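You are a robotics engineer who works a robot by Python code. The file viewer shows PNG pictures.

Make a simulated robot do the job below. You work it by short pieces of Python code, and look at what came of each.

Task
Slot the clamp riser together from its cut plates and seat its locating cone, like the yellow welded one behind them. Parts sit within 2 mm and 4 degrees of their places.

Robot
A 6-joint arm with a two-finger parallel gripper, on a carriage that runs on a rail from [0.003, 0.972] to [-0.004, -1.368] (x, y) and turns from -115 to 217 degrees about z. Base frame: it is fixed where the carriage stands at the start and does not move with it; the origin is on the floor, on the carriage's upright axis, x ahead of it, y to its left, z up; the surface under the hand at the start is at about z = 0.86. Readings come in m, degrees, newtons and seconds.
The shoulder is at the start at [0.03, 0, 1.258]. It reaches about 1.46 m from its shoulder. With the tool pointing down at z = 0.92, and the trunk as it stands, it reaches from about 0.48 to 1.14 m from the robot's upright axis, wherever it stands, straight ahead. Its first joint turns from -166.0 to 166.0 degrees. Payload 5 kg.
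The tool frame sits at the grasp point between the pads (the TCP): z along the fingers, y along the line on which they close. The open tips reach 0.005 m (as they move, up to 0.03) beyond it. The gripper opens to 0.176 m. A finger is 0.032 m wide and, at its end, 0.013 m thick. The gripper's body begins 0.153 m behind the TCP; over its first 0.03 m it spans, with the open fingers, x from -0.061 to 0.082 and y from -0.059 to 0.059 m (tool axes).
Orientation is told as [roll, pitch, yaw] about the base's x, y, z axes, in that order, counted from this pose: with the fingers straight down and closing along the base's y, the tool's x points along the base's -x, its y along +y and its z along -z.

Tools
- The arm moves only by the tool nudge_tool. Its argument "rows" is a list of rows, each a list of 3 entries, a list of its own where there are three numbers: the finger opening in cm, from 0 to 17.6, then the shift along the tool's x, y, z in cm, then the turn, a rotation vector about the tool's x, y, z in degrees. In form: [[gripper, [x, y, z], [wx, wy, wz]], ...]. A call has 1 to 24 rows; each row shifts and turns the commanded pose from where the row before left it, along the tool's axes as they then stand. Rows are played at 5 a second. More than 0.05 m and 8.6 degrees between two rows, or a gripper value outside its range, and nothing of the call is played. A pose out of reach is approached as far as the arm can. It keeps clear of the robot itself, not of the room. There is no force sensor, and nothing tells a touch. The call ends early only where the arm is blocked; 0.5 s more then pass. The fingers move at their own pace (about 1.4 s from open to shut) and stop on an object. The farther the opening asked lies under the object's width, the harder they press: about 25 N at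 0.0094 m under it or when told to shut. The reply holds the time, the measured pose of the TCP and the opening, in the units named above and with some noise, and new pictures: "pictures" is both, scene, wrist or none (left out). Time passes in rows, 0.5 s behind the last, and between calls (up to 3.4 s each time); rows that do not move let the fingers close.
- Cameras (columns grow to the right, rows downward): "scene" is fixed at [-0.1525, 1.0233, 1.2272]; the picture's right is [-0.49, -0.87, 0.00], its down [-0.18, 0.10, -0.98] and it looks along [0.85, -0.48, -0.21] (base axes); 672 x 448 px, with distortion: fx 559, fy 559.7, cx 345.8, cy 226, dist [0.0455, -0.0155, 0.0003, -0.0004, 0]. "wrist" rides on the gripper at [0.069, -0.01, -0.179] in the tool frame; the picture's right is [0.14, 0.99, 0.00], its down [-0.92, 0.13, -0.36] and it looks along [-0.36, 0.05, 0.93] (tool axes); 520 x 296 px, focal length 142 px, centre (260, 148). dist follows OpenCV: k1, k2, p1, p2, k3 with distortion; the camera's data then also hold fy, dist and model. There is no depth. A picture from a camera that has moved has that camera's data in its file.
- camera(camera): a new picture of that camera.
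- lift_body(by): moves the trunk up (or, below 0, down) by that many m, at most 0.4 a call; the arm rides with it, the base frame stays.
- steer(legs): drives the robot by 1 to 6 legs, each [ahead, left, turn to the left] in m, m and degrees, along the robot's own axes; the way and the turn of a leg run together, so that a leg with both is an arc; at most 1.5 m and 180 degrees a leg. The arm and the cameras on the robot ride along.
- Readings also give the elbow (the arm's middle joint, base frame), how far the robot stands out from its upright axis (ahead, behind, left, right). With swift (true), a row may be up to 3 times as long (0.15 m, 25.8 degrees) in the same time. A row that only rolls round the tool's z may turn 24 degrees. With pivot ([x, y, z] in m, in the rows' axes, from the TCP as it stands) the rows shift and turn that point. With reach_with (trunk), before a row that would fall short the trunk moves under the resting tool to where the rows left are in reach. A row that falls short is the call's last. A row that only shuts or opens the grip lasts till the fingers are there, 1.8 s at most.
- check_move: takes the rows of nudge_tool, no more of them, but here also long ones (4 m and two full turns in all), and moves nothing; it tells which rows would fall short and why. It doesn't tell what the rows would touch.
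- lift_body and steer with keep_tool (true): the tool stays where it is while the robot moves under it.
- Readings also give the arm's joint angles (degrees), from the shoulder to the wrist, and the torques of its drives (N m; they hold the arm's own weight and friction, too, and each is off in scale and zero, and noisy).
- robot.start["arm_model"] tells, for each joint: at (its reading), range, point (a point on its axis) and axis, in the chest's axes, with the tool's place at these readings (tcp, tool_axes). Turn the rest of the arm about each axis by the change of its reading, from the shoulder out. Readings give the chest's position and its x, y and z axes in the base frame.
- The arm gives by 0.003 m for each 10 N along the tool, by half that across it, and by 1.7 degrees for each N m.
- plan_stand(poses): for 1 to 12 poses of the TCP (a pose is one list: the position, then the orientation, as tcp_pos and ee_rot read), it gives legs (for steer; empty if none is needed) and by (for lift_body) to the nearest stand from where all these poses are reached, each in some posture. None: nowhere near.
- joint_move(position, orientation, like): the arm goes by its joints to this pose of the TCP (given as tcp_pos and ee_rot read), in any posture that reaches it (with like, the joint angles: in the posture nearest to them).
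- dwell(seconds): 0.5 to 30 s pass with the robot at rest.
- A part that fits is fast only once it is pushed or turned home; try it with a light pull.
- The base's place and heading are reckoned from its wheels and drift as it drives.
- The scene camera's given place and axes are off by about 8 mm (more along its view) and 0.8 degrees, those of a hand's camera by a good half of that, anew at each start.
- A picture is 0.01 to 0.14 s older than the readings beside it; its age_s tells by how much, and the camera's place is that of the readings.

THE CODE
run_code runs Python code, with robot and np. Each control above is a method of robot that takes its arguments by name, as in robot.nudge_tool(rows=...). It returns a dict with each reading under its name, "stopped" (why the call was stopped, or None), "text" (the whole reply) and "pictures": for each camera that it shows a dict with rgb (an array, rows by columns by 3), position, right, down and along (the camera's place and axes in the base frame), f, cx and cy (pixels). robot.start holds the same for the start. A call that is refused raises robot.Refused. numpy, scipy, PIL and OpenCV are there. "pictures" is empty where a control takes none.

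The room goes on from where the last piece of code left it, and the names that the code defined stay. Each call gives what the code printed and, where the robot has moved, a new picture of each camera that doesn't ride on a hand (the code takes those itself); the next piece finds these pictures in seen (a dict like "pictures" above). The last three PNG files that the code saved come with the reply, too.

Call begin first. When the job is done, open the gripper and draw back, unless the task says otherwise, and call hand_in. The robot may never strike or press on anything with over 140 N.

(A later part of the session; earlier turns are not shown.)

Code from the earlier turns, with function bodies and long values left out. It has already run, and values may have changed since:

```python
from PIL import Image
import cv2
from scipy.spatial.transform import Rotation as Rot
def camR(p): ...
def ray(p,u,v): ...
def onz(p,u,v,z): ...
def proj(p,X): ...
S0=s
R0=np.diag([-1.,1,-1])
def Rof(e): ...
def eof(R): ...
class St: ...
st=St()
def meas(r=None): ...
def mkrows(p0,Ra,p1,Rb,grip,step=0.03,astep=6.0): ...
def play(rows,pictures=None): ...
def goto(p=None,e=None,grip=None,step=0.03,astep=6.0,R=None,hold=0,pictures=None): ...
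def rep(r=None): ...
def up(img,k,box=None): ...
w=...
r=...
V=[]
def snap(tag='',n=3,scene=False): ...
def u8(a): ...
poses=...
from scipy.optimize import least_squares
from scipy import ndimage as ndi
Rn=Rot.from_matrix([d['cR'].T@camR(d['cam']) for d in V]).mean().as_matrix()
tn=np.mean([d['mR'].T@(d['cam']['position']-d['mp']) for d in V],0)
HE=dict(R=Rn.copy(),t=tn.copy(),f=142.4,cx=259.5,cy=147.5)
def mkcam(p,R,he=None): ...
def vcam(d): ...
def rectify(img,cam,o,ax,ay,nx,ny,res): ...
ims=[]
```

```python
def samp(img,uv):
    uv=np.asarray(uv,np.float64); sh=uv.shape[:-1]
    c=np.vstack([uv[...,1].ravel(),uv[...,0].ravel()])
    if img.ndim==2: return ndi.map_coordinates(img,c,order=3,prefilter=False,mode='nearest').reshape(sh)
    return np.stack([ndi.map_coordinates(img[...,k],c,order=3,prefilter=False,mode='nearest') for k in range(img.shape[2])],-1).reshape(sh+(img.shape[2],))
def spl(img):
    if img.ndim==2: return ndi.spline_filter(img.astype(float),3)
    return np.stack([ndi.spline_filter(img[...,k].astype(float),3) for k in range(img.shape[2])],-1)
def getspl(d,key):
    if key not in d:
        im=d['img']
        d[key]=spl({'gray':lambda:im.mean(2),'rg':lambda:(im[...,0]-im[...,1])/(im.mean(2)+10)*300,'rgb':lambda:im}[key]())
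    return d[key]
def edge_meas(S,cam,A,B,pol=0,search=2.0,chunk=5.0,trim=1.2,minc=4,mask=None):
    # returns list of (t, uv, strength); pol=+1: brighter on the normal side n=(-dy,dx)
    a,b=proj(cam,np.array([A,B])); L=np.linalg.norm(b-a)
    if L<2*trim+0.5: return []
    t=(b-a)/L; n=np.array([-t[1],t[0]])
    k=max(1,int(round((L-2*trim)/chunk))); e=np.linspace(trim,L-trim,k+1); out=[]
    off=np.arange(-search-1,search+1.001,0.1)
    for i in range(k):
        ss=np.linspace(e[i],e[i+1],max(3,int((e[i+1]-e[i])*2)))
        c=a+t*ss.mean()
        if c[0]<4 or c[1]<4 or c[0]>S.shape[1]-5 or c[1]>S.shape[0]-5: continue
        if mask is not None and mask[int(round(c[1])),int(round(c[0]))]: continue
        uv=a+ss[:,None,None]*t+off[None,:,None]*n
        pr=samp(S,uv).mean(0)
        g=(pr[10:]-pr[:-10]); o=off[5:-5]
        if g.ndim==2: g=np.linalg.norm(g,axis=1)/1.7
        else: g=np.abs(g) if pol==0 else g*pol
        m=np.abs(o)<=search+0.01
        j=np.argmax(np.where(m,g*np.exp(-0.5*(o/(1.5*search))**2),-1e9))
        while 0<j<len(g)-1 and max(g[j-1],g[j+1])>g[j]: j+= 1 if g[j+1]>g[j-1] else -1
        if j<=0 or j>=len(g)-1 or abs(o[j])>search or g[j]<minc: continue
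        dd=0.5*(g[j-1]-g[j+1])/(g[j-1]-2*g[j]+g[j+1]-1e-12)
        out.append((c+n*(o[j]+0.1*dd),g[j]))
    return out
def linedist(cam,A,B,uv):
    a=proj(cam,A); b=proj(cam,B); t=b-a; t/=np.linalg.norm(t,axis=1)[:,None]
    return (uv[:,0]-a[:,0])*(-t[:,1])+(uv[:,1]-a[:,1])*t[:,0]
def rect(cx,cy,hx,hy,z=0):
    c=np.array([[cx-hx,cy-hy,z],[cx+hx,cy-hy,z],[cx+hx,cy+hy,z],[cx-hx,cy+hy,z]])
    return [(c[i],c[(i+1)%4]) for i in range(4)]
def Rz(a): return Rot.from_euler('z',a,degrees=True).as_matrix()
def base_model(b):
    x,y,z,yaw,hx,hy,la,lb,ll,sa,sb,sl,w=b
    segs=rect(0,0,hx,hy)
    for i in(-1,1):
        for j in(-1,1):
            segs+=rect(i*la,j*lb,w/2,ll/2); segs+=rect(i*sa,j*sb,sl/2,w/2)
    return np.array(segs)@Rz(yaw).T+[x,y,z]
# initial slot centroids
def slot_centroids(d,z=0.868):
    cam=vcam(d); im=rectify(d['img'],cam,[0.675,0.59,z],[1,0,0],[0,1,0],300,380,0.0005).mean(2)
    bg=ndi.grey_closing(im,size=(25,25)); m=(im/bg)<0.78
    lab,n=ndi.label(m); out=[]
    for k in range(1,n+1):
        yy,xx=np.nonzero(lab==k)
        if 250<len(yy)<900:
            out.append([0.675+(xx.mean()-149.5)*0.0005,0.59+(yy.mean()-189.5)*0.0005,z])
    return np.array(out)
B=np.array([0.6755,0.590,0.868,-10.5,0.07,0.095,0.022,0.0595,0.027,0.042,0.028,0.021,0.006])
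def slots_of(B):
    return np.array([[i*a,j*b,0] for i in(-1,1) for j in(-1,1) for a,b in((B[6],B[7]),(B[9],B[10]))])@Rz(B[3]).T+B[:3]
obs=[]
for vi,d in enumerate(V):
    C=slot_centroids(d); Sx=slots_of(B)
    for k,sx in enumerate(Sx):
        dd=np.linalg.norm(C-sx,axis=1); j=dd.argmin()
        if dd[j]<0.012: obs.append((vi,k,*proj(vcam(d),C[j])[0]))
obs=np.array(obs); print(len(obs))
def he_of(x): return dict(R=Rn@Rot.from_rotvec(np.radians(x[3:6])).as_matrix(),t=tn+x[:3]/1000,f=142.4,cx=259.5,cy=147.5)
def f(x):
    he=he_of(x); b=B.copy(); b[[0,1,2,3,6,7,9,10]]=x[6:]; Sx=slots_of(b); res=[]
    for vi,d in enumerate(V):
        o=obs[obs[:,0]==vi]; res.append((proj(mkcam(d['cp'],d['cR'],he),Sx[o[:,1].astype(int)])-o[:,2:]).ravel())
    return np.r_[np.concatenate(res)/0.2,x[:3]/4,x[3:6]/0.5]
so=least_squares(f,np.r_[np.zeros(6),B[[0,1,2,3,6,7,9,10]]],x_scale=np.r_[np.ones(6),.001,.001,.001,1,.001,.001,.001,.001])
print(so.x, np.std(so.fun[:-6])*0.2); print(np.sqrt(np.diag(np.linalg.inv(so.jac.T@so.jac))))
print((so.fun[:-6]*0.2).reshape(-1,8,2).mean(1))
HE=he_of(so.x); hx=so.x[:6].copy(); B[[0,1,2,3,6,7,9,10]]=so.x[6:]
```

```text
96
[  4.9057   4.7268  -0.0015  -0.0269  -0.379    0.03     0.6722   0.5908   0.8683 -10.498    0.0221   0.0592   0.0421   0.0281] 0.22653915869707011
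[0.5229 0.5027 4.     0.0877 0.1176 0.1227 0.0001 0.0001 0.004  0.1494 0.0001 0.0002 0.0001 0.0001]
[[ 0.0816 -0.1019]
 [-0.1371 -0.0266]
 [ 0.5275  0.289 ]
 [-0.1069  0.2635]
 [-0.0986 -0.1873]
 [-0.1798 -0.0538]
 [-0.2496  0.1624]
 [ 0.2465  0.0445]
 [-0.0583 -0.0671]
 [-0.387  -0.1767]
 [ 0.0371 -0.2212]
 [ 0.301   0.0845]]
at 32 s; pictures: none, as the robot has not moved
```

```python
poses=[([0.67,0.62,1.0],[0,0,45]),([0.66,0.62,0.98],[0,-25,0]),([0.68,0.60,0.98],[0,25,0]),([0.70,0.60,1.0],[20,0,0]),([0.70,0.60,1.0],[-20,0,0])]
for P,e in poses:
    goto(P,e); d=snap('b')
goto([0.70,0.62,1.03],[0,0,0])
poses=[([0.70,0.88,1.02],[0,0,0]),([0.60,0.88,1.0],[0,0,0]),([0.62,0.88,1.0],[0,-25,0]),([0.80,0.88,1.02],[0,0,0]),([0.80,0.88,1.02],[0,30,0]),([0.74,0.88,1.02],[0,0,45]),([0.71,0.88,1.0],[0,0,90]),([0.63,0.88,1.0],[0,0,90]),([0.79,0.88,1.0],[0,0,90]),([0.71,0.95,1.0],[0,0,90])]
for P,e in poses:
    goto(P,e); d=snap('r',scene=(P==poses[0][0])); print(len(V)-1,P,e,d['mp']-d['cp'])
up(u8(V[19]['img']),3).save('w0.png');up(u8(V[21]['img']),3).save('w1.png');up(u8(V[23]['img']),3).save('w2.png')
```

```text
17 [0.7, 0.88, 1.02] [0, 0, 0] [-0.0984 -0.002  -0.0098]
18 [0.6, 0.88, 1.0] [0, 0, 0] [-0.09   -0.0423  0.0157]
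19 [0.62, 0.88, 1.0] [0, -25, 0] [-0.0941 -0.0353  0.0104]
20 [0.8, 0.88, 1.02] [0, 0, 0] [-0.1103  0.0341 -0.0365]
21 [0.8, 0.88, 1.02] [0, 30, 0] [-0.1094  0.0355 -0.0378]
22 [0.74, 0.88, 1.02] [0, 0, 45] [-0.1036  0.0119 -0.0222]
23 [0.71, 0.88, 1.0] [0, 0, 90] [-0.1044 -0.0021 -0.0142]
24 [0.63, 0.88, 1.0] [0, 0, 90] [-0.0959 -0.0318  0.0078]
25 [0.79, 0.88, 1.0] [0, 0, 90] [-0.1139  0.0273 -0.0343]
26 [0.71, 0.95, 1.0] [0, 0, 90] [-0.1327 -0.0073 -0.017 ]
at 68 s; pictures: scene, w0.png, w1.png, w2.png
```

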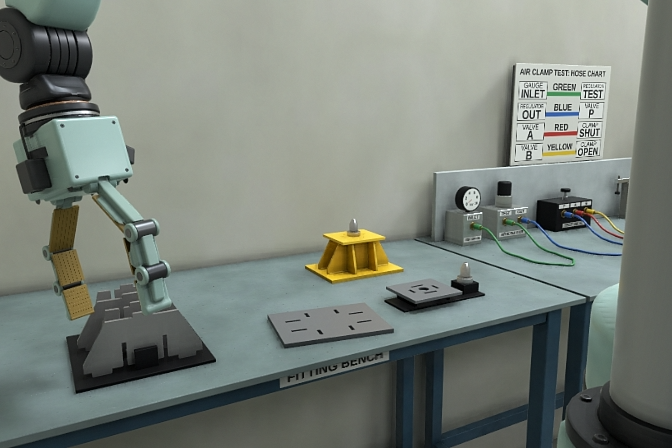

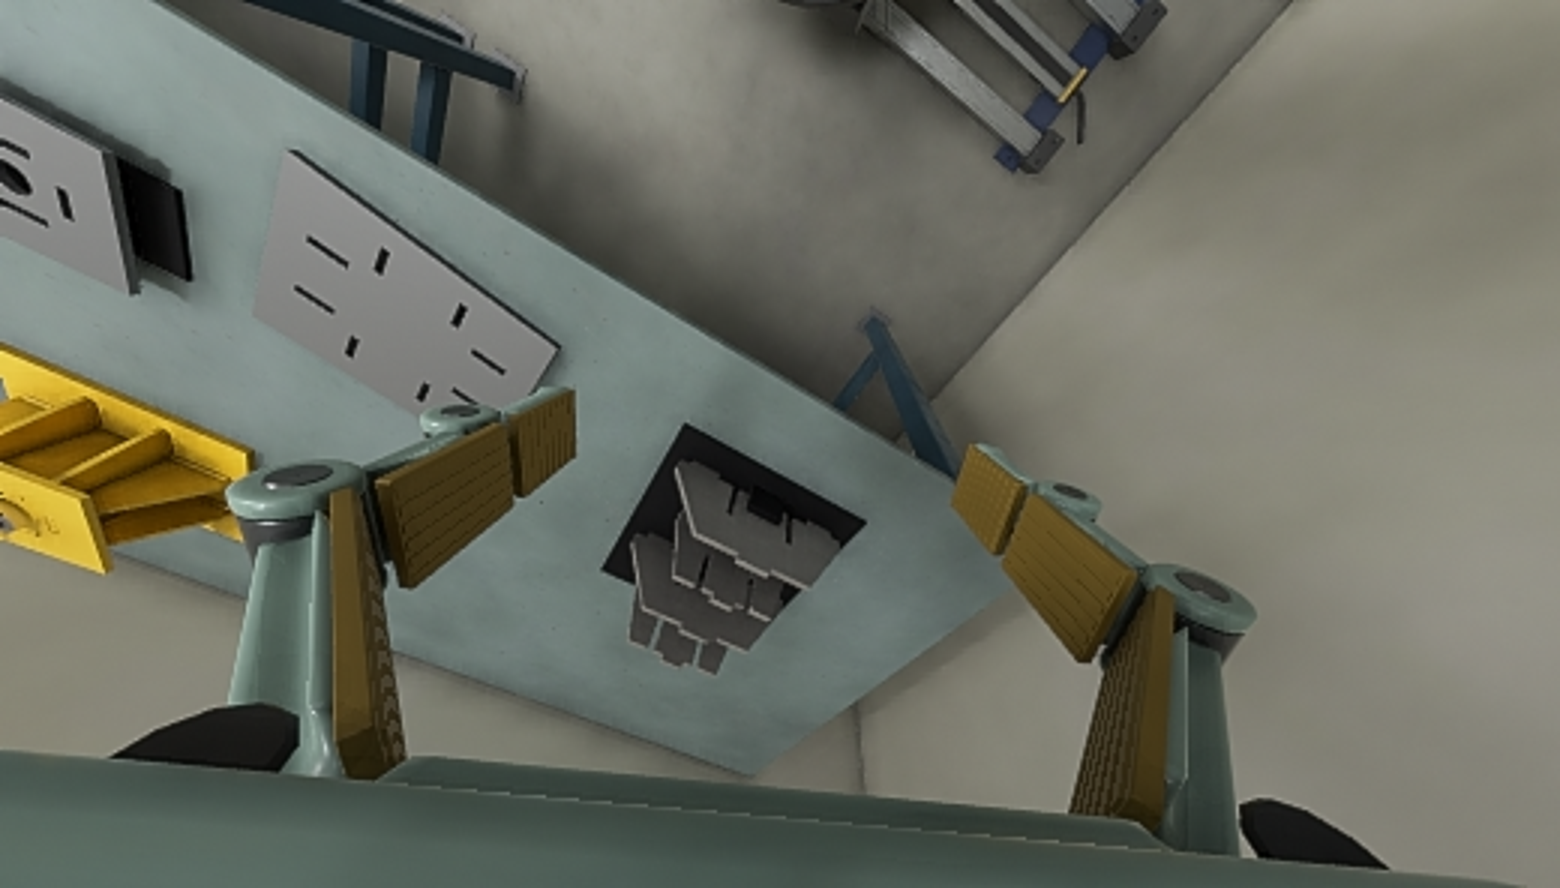

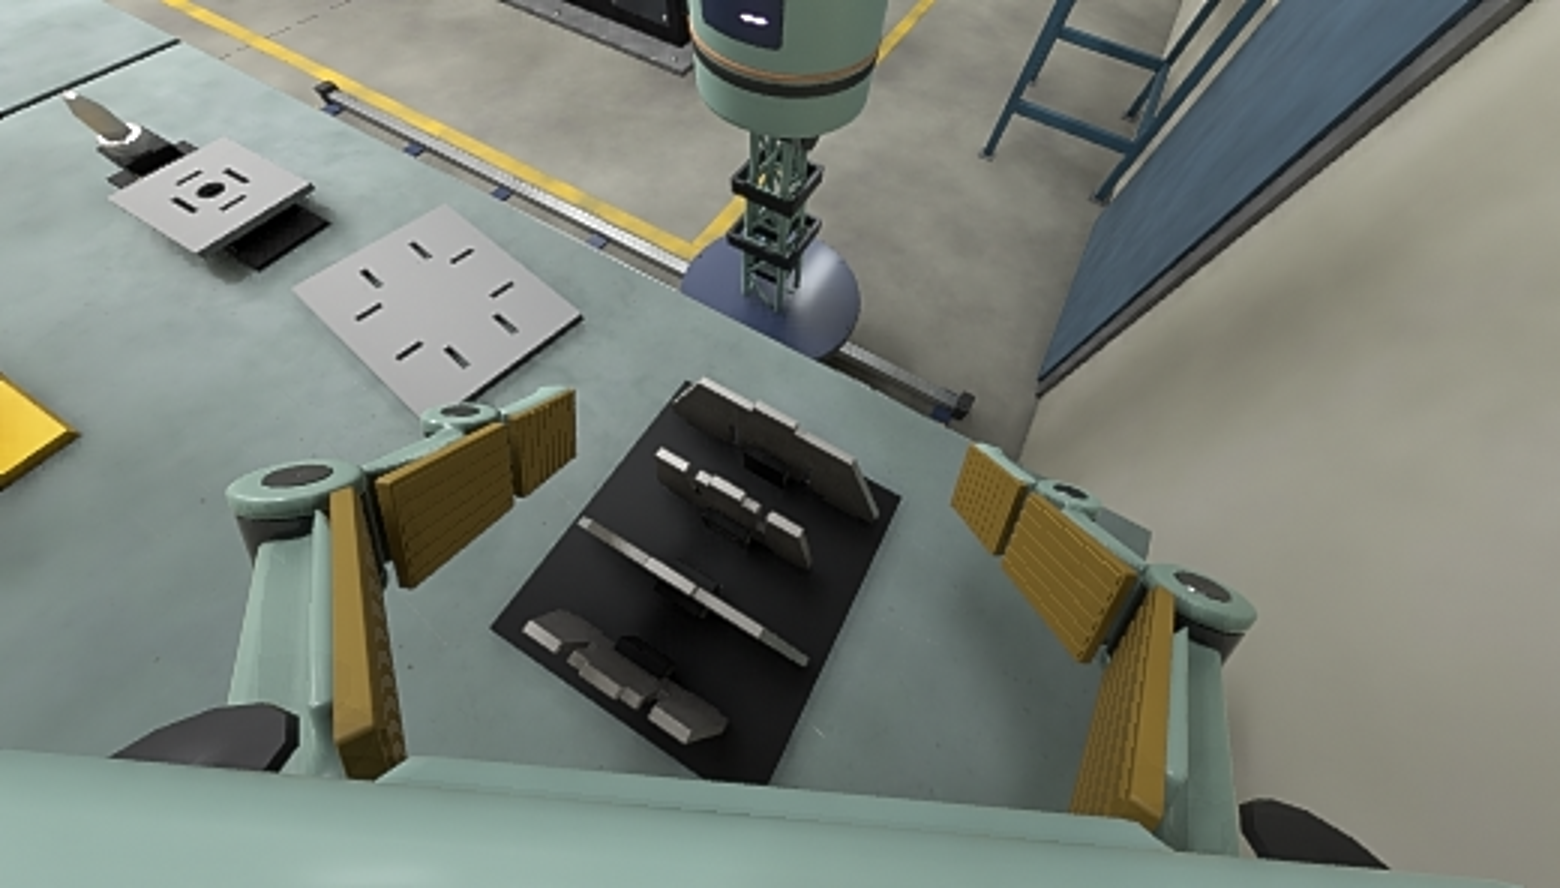

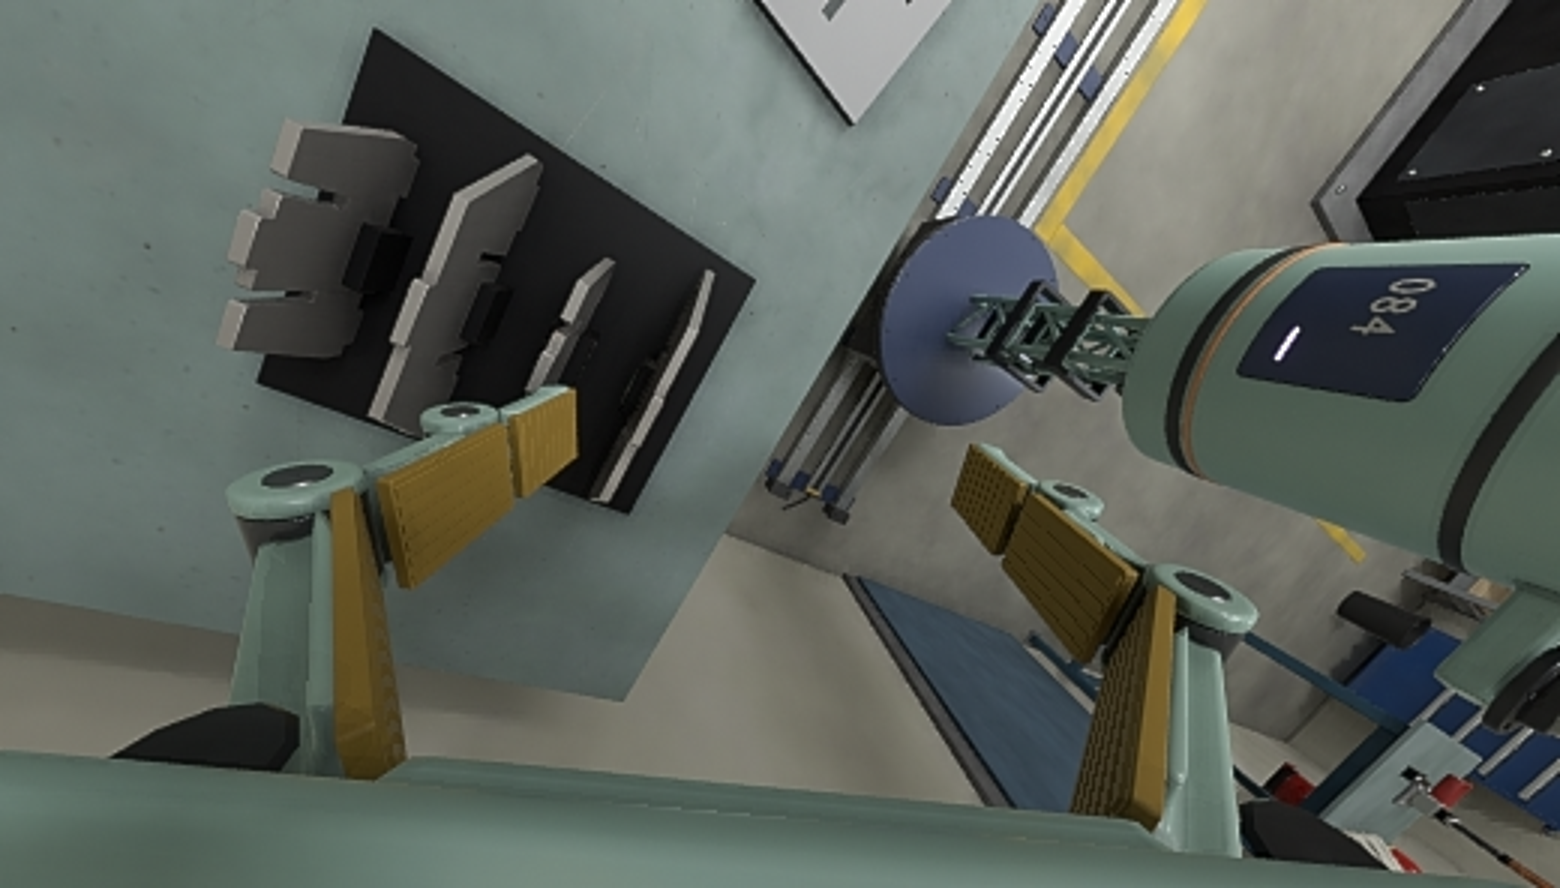

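```python
for i,d in enumerate(V):
    if i>=10: print(i,d['cp'],eof(d['cR']).round(1),'|',d['mp'],eof(d['mR']).round(1),d['q'],d['chest'],d['t'])
print(st.last['text'])
s=seen['scene']['rgb']
a=S0['rgb'].astype(float); 
Image.fromarray(np.hstack([np.array(up(S0['rgb'],4,(50,270,230,400))),np.array(up(s,4,(50,270,230,400)))])).save('a.png')
```

```text
10 [0.67 0.6  0.92] [ 0.  0. 80.] | [0.6678 0.5987 0.9194] [-0.   0.1 80. ] [ -4.1  43.4   0.  122.5  -0.1  13.9 -75.7] [0.0013 0.5529 1.2592] 30.1
11 [0.65 0.64 1.  ] [ 0.  0. 90.] | [0.6476 0.6393 1.0009] [-0.1 -0.4 89.8] [ -7.8  35.7   0.  124.    0.6  20.2 -82.6] [0.0008 0.5533 1.258 ] 31.9
12 [0.67 0.62 1.  ] [ 0.  0. 45.] | [0.6681 0.6203 0.9998] [-0.2 -0.1 45. ] [ -5.9  36.5   0.  121.7  -0.1  21.7 -39. ] [0.0008 0.5533 1.258 ] 34.4
13 [0.66 0.62 0.98] [  0. -25.   0.] | [0.6629 0.6203 0.9903] [ -2.4 -11.8  24.3] [ -5.2  35.2   0.  131.   36.1   2.4 -54.5] [0.0008 0.5533 1.258 ] 36.4
14 [0.68 0.6  0.98] [ 0. 25.  0.] | [0.689  0.6078 0.9873] [-3.2 38.3 21.8] [ -9.9  53.5   0.   91.6 -10.9  72.3  -6.1] [0.0008 0.5533 1.258 ] 39.9
15 [0.7 0.6 1. ] [20.  0.  0.] | [0.7116 0.6188 1.0013] [17.5 13.5 23.3] [ -0.2  45.4   0.  101.7  13.7  52.8 -31.2] [0.0008 0.5533 1.258 ] 42.0
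16 [0.7 0.6 1. ] [-20.   0.   0.] | [0.7108 0.6197 1.0027] [-22.4  13.5  23.1] [-16.9  43.    0.  110.5 -35.9  43.4  21.1] [0.0008 0.5533 1.258 ] 44.3
17 [0.7  0.88 1.02] [0. 0. 0.] | [0.6016 0.878  1.0102] [-2.6 13.3 22.9] [-30.1  41.    0.  109.1  -1.4  43.5   8. ] [0.0008 0.5533 1.258 ] 48.2
18 [0.6  0.88 1.  ] [0. 0. 0.] | [0.51   0.8377 1.0157] [-2.6 13.4 22.9] [-31.1  35.8   0.  122.4  -1.2  35.4   8.9] [0.0008 0.5533 1.258 ] 49.9
19 [0.62 0.88 1.  ] [  0. -25.   0.] | [0.5259 0.8447 1.0104] [-2.3 -9.8 23.8] [-32.6  31.4   0.  136.5 -54.    4.6  62.6] [0.0008 0.5533 1.258 ] 52.1
20 [0.8  0.88 1.02] [0. 0. 0.] | [0.6897 0.9141 0.9835] [-2.6 14.8 23.2] [-29.1  48.7   0.   94.3  -1.2  52.    6.4] [0.0008 0.5533 1.258 ] 55.3
21 [0.8  0.88 1.02] [ 0. 30.  0.] | [0.6906 0.9155 0.9822] [-3.3 44.9 21.5] [-28.1  64.4   0.   67.2   1.5  93.3   4.8] [0.0008 0.5533 1.258 ] 57.3
22 [0.74 0.88 1.02] [ 0.  0. 45.] | [0.6364 0.8919 0.9978] [ 8.9 12.1 69.1] [-29.6  44.4   0.  102.7  -1.   47.8 -37.7] [0.0008 0.5533 1.258 ] 60.1
23 [0.71 0.88 1.  ] [ 0.  0. 90.] | [0.6056 0.8779 0.9858] [ 14.9   2.4 113.6] [-29.8  43.6   0.  107.6  -1.1  44.  -82.5] [0.0008 0.5533 1.258 ] 62.6
24 [0.63 0.88 1.  ] [ 0.  0. 90.] | [0.5341 0.8482 1.0078] [ 14.9   2.5 113.5] [-30.6  38.2   0.  117.8  -0.8  39.1 -81.9] [0.0008 0.5532 1.258 ] 64.1
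25 [0.79 0.88 1.  ] [ 0.  0. 90.] | [0.6761 0.9073 0.9657] [ 14.8   2.5 113.5] [-29.2  48.9   0.   96.7  -1.2  49.3 -83. ] [0.0007 0.5532 1.258 ] 66.2
26 [0.71 0.95 1.  ] [ 0.  0. 90.] | [0.5773 0.9427 0.983 ] [ 15.    2.4 113.5] [-35.1  44.3   0.  106.1   0.9  44.8 -78.8] [0.0008 0.5533 1.258 ] 67.9
clock: 67.9
tcp_pos: [0.5773, 0.9427, 0.983]
ee_rot: [15.0, 2.4, 113.5]
gripper_width: 0.176
joint angles: [-35.1, 44.3, 0.0, 106.1, 0.9, 44.8, -78.8]
joint torques: [-4.85, -78.76, 5.65, -10.13, -0.64, 1.39, -0.52]
elbow: [0.4292, 0.832, 1.6913]
trunk travel left (down, up): [-0.225, 0.125]
robot x, y, heading: [0.0003, 0.5534, -0.1]
stands out: [0.721, 0.247, 0.649, 2.152]
chest position: [0.0008, 0.5533, 1.258]
chest axes: [[1.0, 0.0009, 0.0], [-0.0009, 1.0, 0.0], [0.0, 0.0, 1.0]]
at 68 s; pictures: a.png
```

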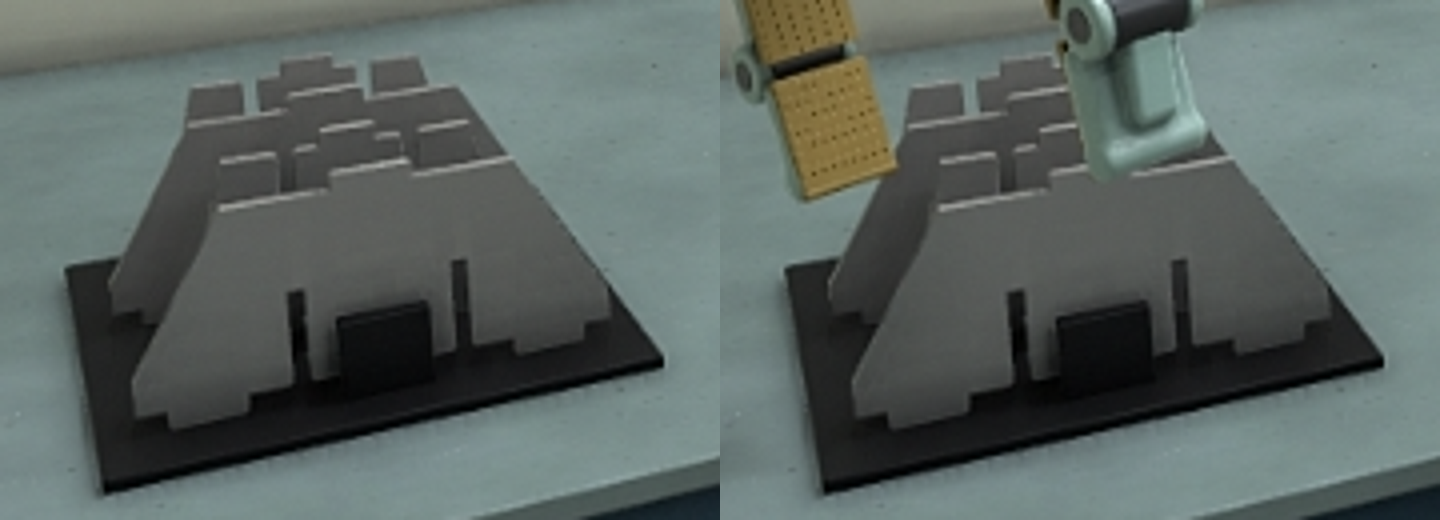

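```python
LOG=[]
def resync():
    st.p,st.R=meas(); LOG.clear()
def play(rows,pictures=None):
    kw={'pictures':pictures} if pictures else {}
    r=robot.nudge_tool(rows=rows,**kw); st.last=r
    if r['stopped']:
        print('STOPPED',r['stopped']); print(r['text']); resync(); raise RuntimeError('stopped')
    return r
def apply_rows(p,R,rows):
    for g,d,w in rows:
        p=p+R@np.array(d)/100; R=R@Rot.from_rotvec(np.radians(w)).as_matrix()
    return p,R
def runrows(rows,tol=0.006,atol=1.5):
    for i in range(0,len(rows),24):
        ch=rows[i:i+24]; r=play(ch)
        st.p,st.R=apply_rows(st.p,st.R,ch)
        mp,mR=meas(r); e=np.linalg.norm(mp-st.p); a=np.degrees(Rot.from_matrix(mR@st.R.T).magnitude())
        extra=[l for l in r['text'].split('\n') if not any(l.startswith(k) for k in('clock','tcp_pos','ee_rot','gripper_width','joint ','elbow','trunk travel','robot x','stands out','chest '))]
        if extra: print('NOTE',extra)
        if e>tol or a>atol:
            print('DEVIATION',e,a); rep(); raise RuntimeError('deviation')
        LOG.append((st.p.copy(),st.R.copy(),mp,mR))
    return r
def goto(p=None,e=None,grip=None,step=0.03,astep=6.0,R=None,hold=0,tol=0.006,atol=1.5):
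    p=st.p.copy() if p is None else np.array(p,float)
    Rb=R if R is not None else (st.R if e is None else Rof(e))
    if grip is not None: st.grip=grip
    rows=mkrows(st.p,st.R,p,Rb,st.grip,step,astep)+[[float(st.grip),[0,0,0],[0,0,0]]]*hold
    return runrows(rows,tol,atol)
# offset D from the logged views 17..26 (same stale frame)
Ds=[d['mR']@d['cR'].T for d in V[20:]]
DR=Rot.from_matrix(Ds).mean().as_matrix(); Dt=np.mean([d['mp']-DR@d['cp'] for d in V[20:]],0)
for d in V[20:]: print(d['mp']-(DR@d['cp']+Dt),np.degrees(Rot.from_matrix(d['mR']@(DR@d['cR']).T).as_rotvec()))
for d in V[20:]: d['cp']=DR@d['cp']+Dt; d['cR']=DR@d['cR']
for d in V[13:20]: d['cp']=d['mp'].copy(); d['cR']=d['mR'].copy(); d['loose']=True
st.p=DR@st.p+Dt; st.R=DR@st.R; rep()
goto(st.p+[0,0,0.06]); goto([0.70,0.88,1.04],[0,0,90]); rep()
```

```text
[-0.0002 -0.0006  0.0009] [-0.0496 -0.0932  0.2592]
[ 0.0007  0.0008 -0.0004] [0.0588 0.0996 0.2197]
[-0.0001 -0.0002 -0.0002] [ 0.0936 -0.0489 -0.1428]
[ 0.0002 -0.0001 -0.0006] [ 0.0201  0.0306 -0.009 ]
[-0.0001  0.0004  0.0009] [-0.0715 -0.0093 -0.109 ]
[-0.0005 -0.0009 -0.0002] [-0.0316 -0.1009 -0.1047]
[-0.0001  0.0006 -0.0004] [-0.0198  0.1222 -0.1132]
t 67.9 tcp [0.5773, 0.9427, 0.983] rot [15.0, 2.4, 113.5] w 0.176 | cmd [0.5774 0.9421 0.9834] [ 14.88   2.43 113.61]
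NOTE ["joints allow a turn about the tool's z of: [250.0, -90.0]"]
NOTE ["joints allow a turn about the tool's z of: [230.0, -100.0]"]
t 70.3 tcp [0.7017, 0.8807, 1.0406] rot [0.0, -0.3, 90.0] w 0.176 | cmd [0.7  0.88 1.04] [ 0.  0. 90.]
at 70 s; pictures: scene
```

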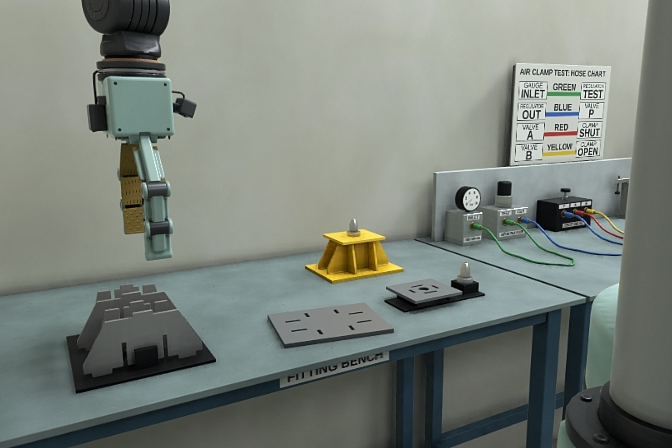

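```python
import re
def runrows(rows,tol=0.006,atol=1.5):
    for i in range(0,len(rows),24):
        ch=rows[i:i+24]; r=play(ch)
        st.p,st.R=apply_rows(st.p,st.R,ch)
        mp,mR=meas(r); e=np.linalg.norm(mp-st.p); a=np.degrees(Rot.from_matrix(mR@st.R.T).magnitude())
        extra=[l for l in r['text'].split('\n') if not any(l.startswith(k) for k in('clock','tcp_pos','ee_rot','gripper_width','joint ','joints allow','elbow','trunk travel','robot x','stands out','chest '))]
        if extra: print('NOTE',extra)
        if e>tol or a>atol:
            print('DEVIATION',e,a); rep(); raise RuntimeError('deviation')
        LOG.append((st.p.copy(),st.R.copy(),mp,mR))
    return r
poses=[([0.71,0.89,0.99],[0,0,90]),([0.63,0.89,0.99],[0,0,90]),([0.79,0.89,0.99],[0,0,90]),([0.71,0.96,0.99],[0,0,90]),([0.71,0.90,1.0],[0,0,45]),([0.70,0.90,0.99],[0,0,0]),([0.60,0.90,0.99],[0,0,0]),([0.78,0.90,0.99],[0,0,0]),([0.76,0.90,1.0],[0,30,0]),([0.85,0.90,1.0],[0,30,0])]
for P,e in poses:
    goto(P,e); d=snap('r'); print(len(V)-1,P,e,d['mp']-d['cp'],d['q'])
n=len(V)
up(u8(V[n-10]['img']),3).save('w0.png');up(u8(V[n-4]['img']),3).save('w1.png');up(u8(V[n-1]['img']),3).save('w2.png')
```

```text
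27 [0.71, 0.89, 0.99] [0, 0, 90] [-0.0005  0.0015  0.0005] [-26.3  43.1   0.  105.8   0.1  31.3 -63.7]
28 [0.63, 0.89, 0.99] [0, 0, 90] [ 0.0014 -0.0002  0.0002] [-29.3  39.5   0.  115.5   0.1  25.1 -60.8]
29 [0.79, 0.89, 0.99] [0, 0, 90] [-0.0003  0.0008 -0.0003] [-23.9  47.2   0.   95.    0.1  37.9 -66.1]
30 [0.71, 0.96, 0.99] [0, 0, 90] [ 0.0013 -0.0004  0.0003] [-30.9  44.9   0.  101.    0.   34.2 -59.2]
31 [0.71, 0.9, 1.0] [0, 0, 45] [ 0.0015 -0.0007  0.0006] [-26.9  42.5   0.  105.2   0.3  32.2 -18.4]
32 [0.7, 0.9, 0.99] [0, 0, 0] [0.0012 0.0015 0.    ] [-27.3  42.7   0.  106.4   0.4  30.8  26.9]
33 [0.6, 0.9, 0.99] [0, 0, 0] [-0.0001 -0.0005 -0.0002] [-31.2  38.5   0.  118.4   0.5  23.1  30.7]
34 [0.78, 0.9, 0.99] [0, 0, 0] [0.001  0.0009 0.0015] [-24.7  46.7   0.   95.9   0.4  37.4  24.4]
35 [0.76, 0.9, 1.0] [0, 30, 0] [0.0011 0.0024 0.0007] [-21.2  58.3   0.   72.4  10.6  78.   16.1]
36 [0.85, 0.9, 1.0] [0, 30, 0] [-0.0009  0.0006 -0.0004] [-19.4  66.3   0.   52.9   9.5  89.7  16.7]
at 90 s; pictures: scene, w0.png, w1.png, w2.png
```

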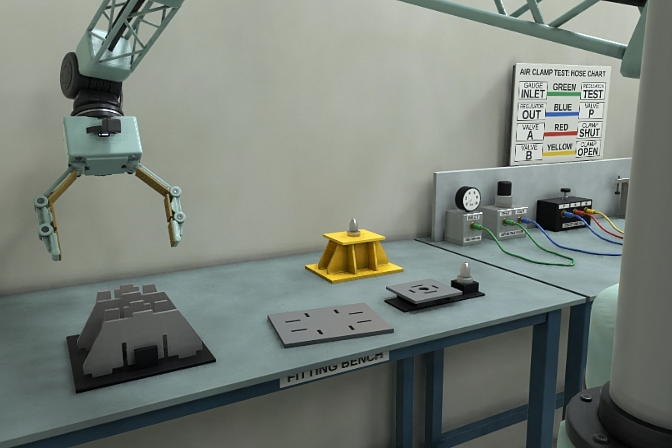

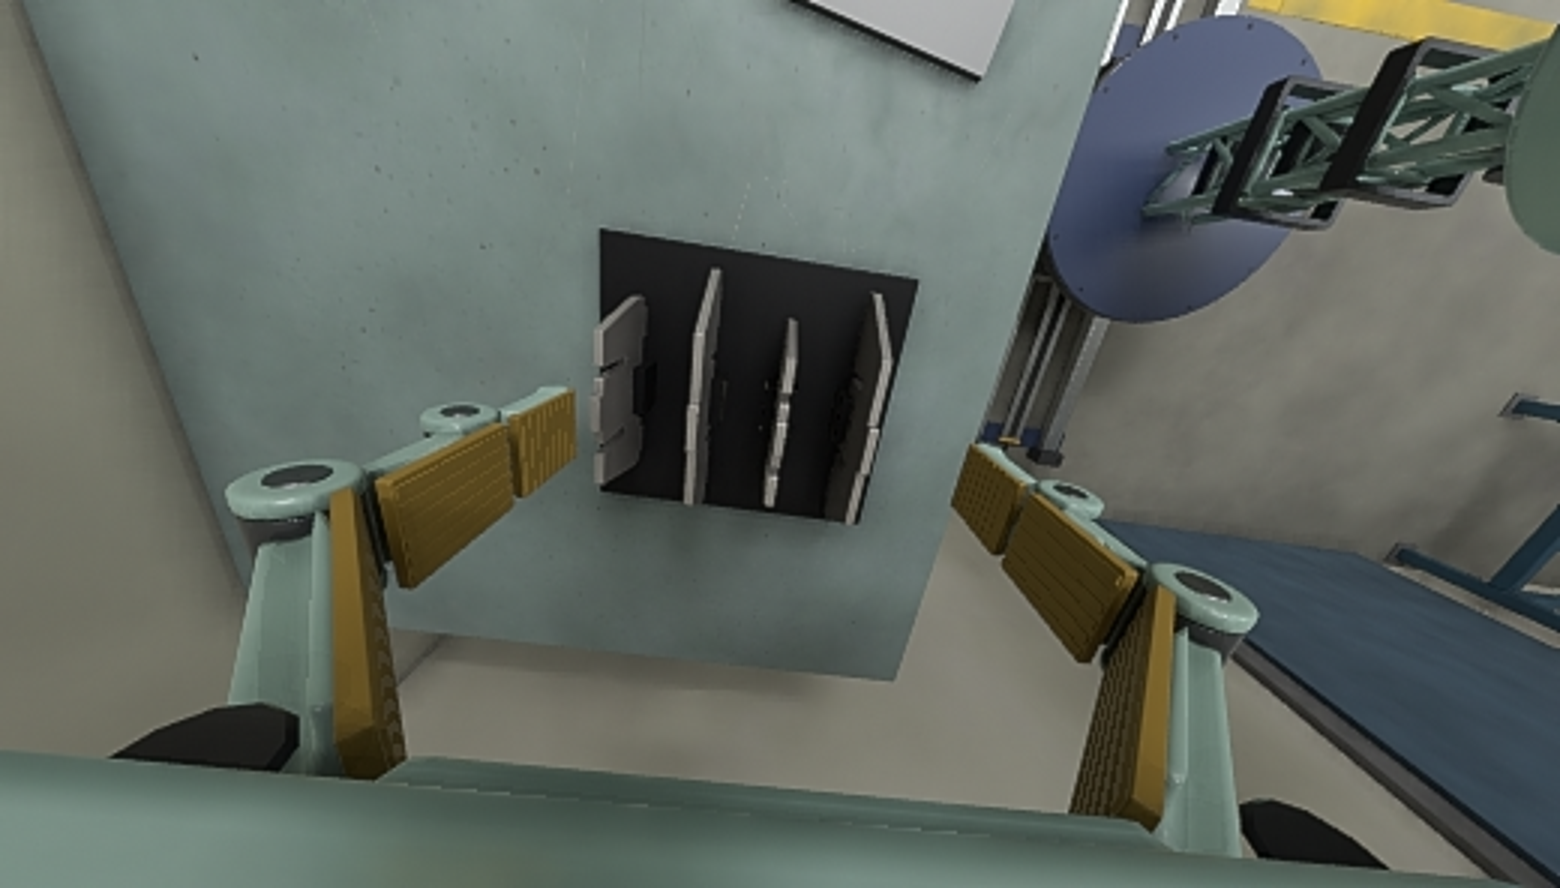

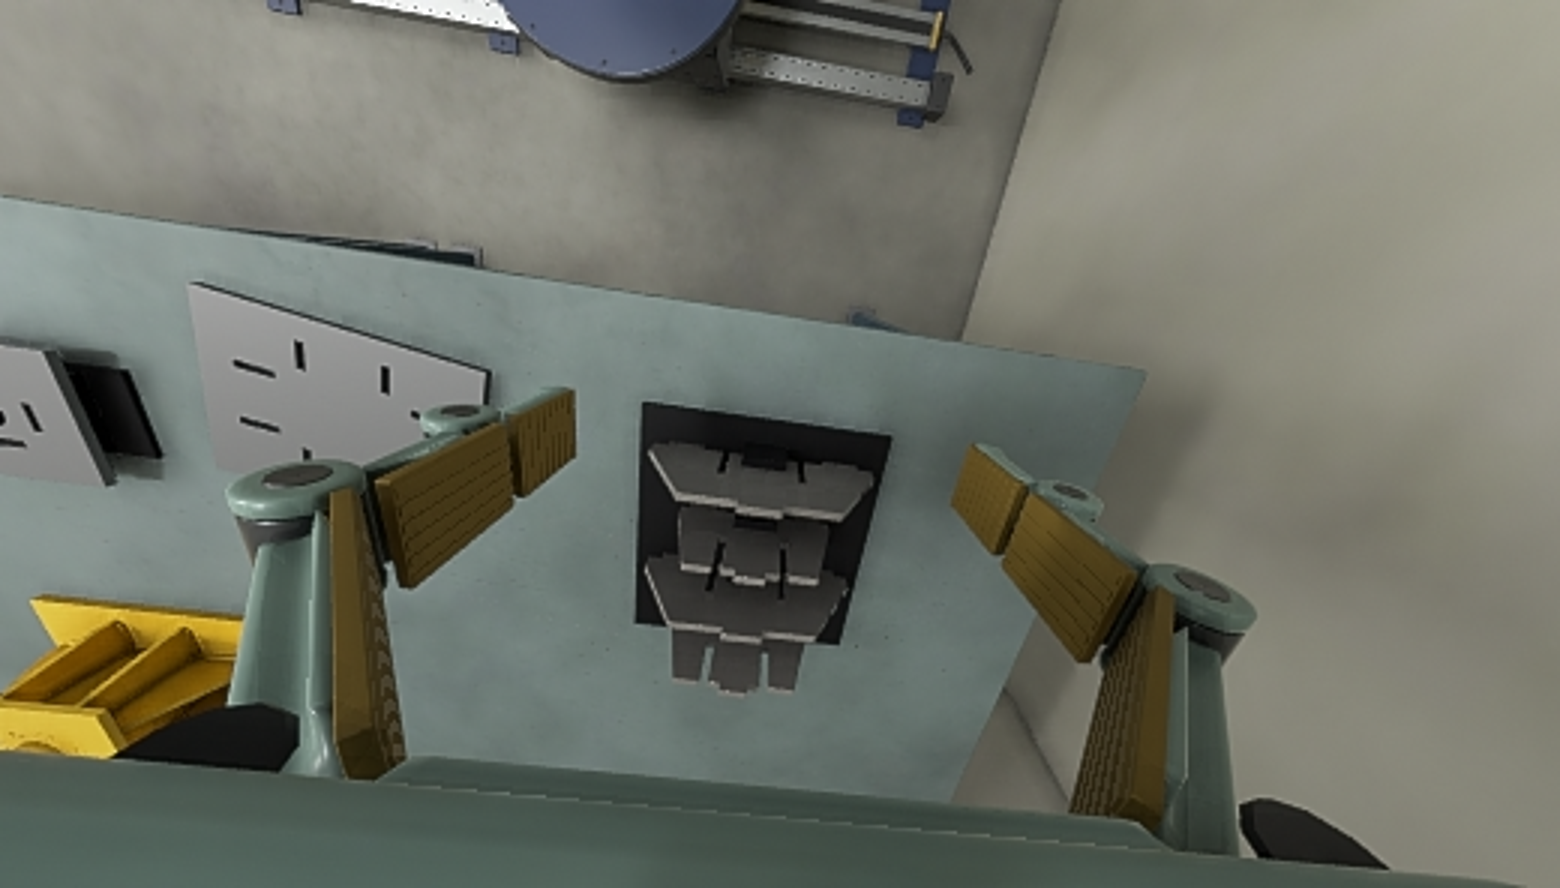

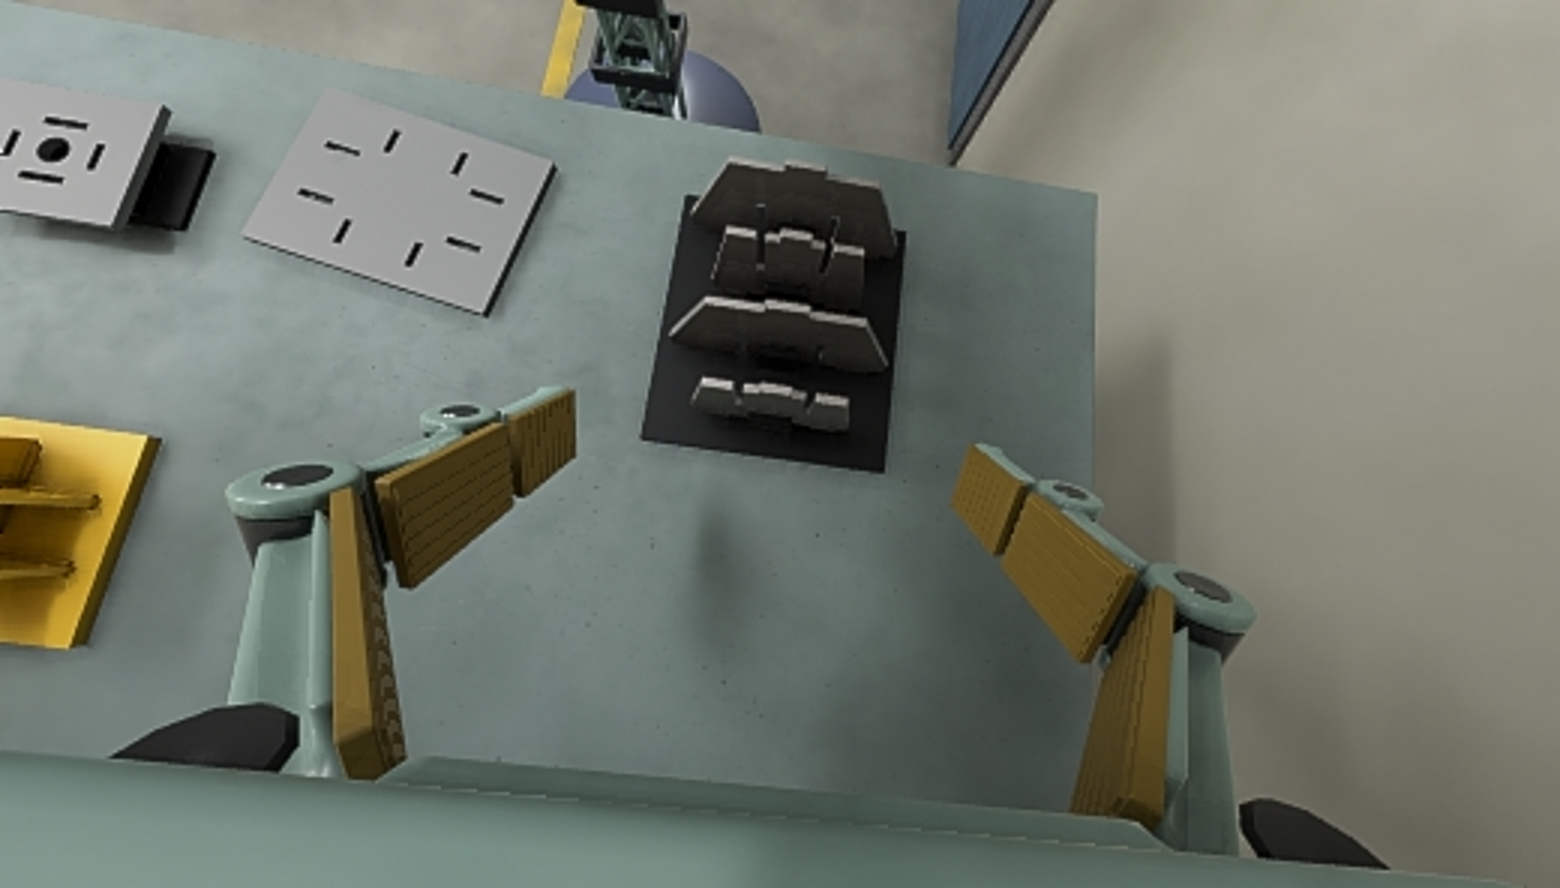

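```python
goto([0.75,0.88,1.04],[0,0,0])
poses=[([0.72,0.62,0.98],[0,30,0]),([0.72,0.58,1.0],[20,10,0]),([0.72,0.62,1.0],[-20,10,0]),([0.72,0.46,1.0],[0,0,0]),([0.70,0.37,0.99],[0,0,0]),([0.72,0.30,0.99],[0,0,0]),([0.64,0.33,0.99],[0,0,0]),([0.68,0.33,0.99],[0,0,-45]),([0.68,0.36,0.99],[0,0,-90]),([0.68,0.26,0.99],[0,0,-90]),([0.70,0.38,1.03],[0,0,0]),([0.86,0.40,1.05],[0,0,0]),([0.97,0.40,1.05],[0,0,0])]
for P,e in poses:
    goto(P,e); d=snap('t'); print(len(V)-1,P,e,d['mp']-d['cp'],d['q'])
n=len(V)
up(u8(V[n-9]['img']),3).save('w0.png');up(u8(V[n-4]['img']),3).save('w1.png');up(u8(V[n-1]['img']),3).save('w2.png')
```

```text
37 [0.72, 0.62, 0.98] [0, 30, 0] [ 0.0009 -0.     -0.0003] [-4.4 52.4  0.  91.   2.4 66.7  3. ]
38 [0.72, 0.58, 1.0] [20, 10, 0] [0.001  0.0006 0.001 ] [  6.6  43.6   0.  107.2  26.9  44.8 -26.9]
39 [0.72, 0.62, 1.0] [-20, 10, 0] [0.0022 0.001  0.0008] [-13.7  44.4   0.  104.8 -23.5  47.7  30.4]
40 [0.72, 0.46, 1.0] [0, 0, 0] [ 0.0019 -0.0005  0.0008] [  7.7  39.1   0.  114.2   0.   26.7  -7.8]
41 [0.7, 0.37, 0.99] [0, 0, 0] [0.0021 0.0013 0.0009] [ 15.3  39.8   0.  114.6   0.   25.7 -15.4]
42 [0.72, 0.3, 0.99] [0, 0, 0] [ 0.0017  0.0012 -0.0008] [ 20.1  41.8   0.  109.1   0.   29.1 -20.2]
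43 [0.64, 0.33, 0.99] [0, 0, 0] [0.0009 0.0004 0.0006] [ 20.1  37.8   0.  120.5   0.   21.7 -20.2]
44 [0.68, 0.33, 0.99] [0, 0, -45] [ 0.0026  0.0002 -0.0008] [ 18.9  39.6   0.  115.3  -0.4  25.4  26.5]
45 [0.68, 0.36, 0.99] [0, 0, -90] [ 0.0025  0.0009 -0.0007] [ 16.5  39.1   0.  116.6  -0.2  24.4  73.7]
46 [0.68, 0.26, 0.99] [0, 0, -90] [0.0014 0.0001 0.0007] [ 24.4  40.8   0.  112.   -0.1  27.4  65.8]
47 [0.7, 0.38, 1.03] [0, 0, 0] [0.0014 0.0011 0.0012] [ 14.5  36.5   0.  114.4   0.   29.  -14.5]
48 [0.86, 0.4, 1.05] [0, 0, 0] [ 0.0006  0.0018 -0.0004] [ 10.5  44.2   0.   92.1   0.   43.6 -10.6]
49 [0.97, 0.4, 1.05] [0, 0, 0] [0.0002 0.0026 0.    ] [ 9.2 52.3  0.  73.1  0.  54.5 -9.3]
at 119 s; pictures: scene, w0.png, w1.png, w2.png
```

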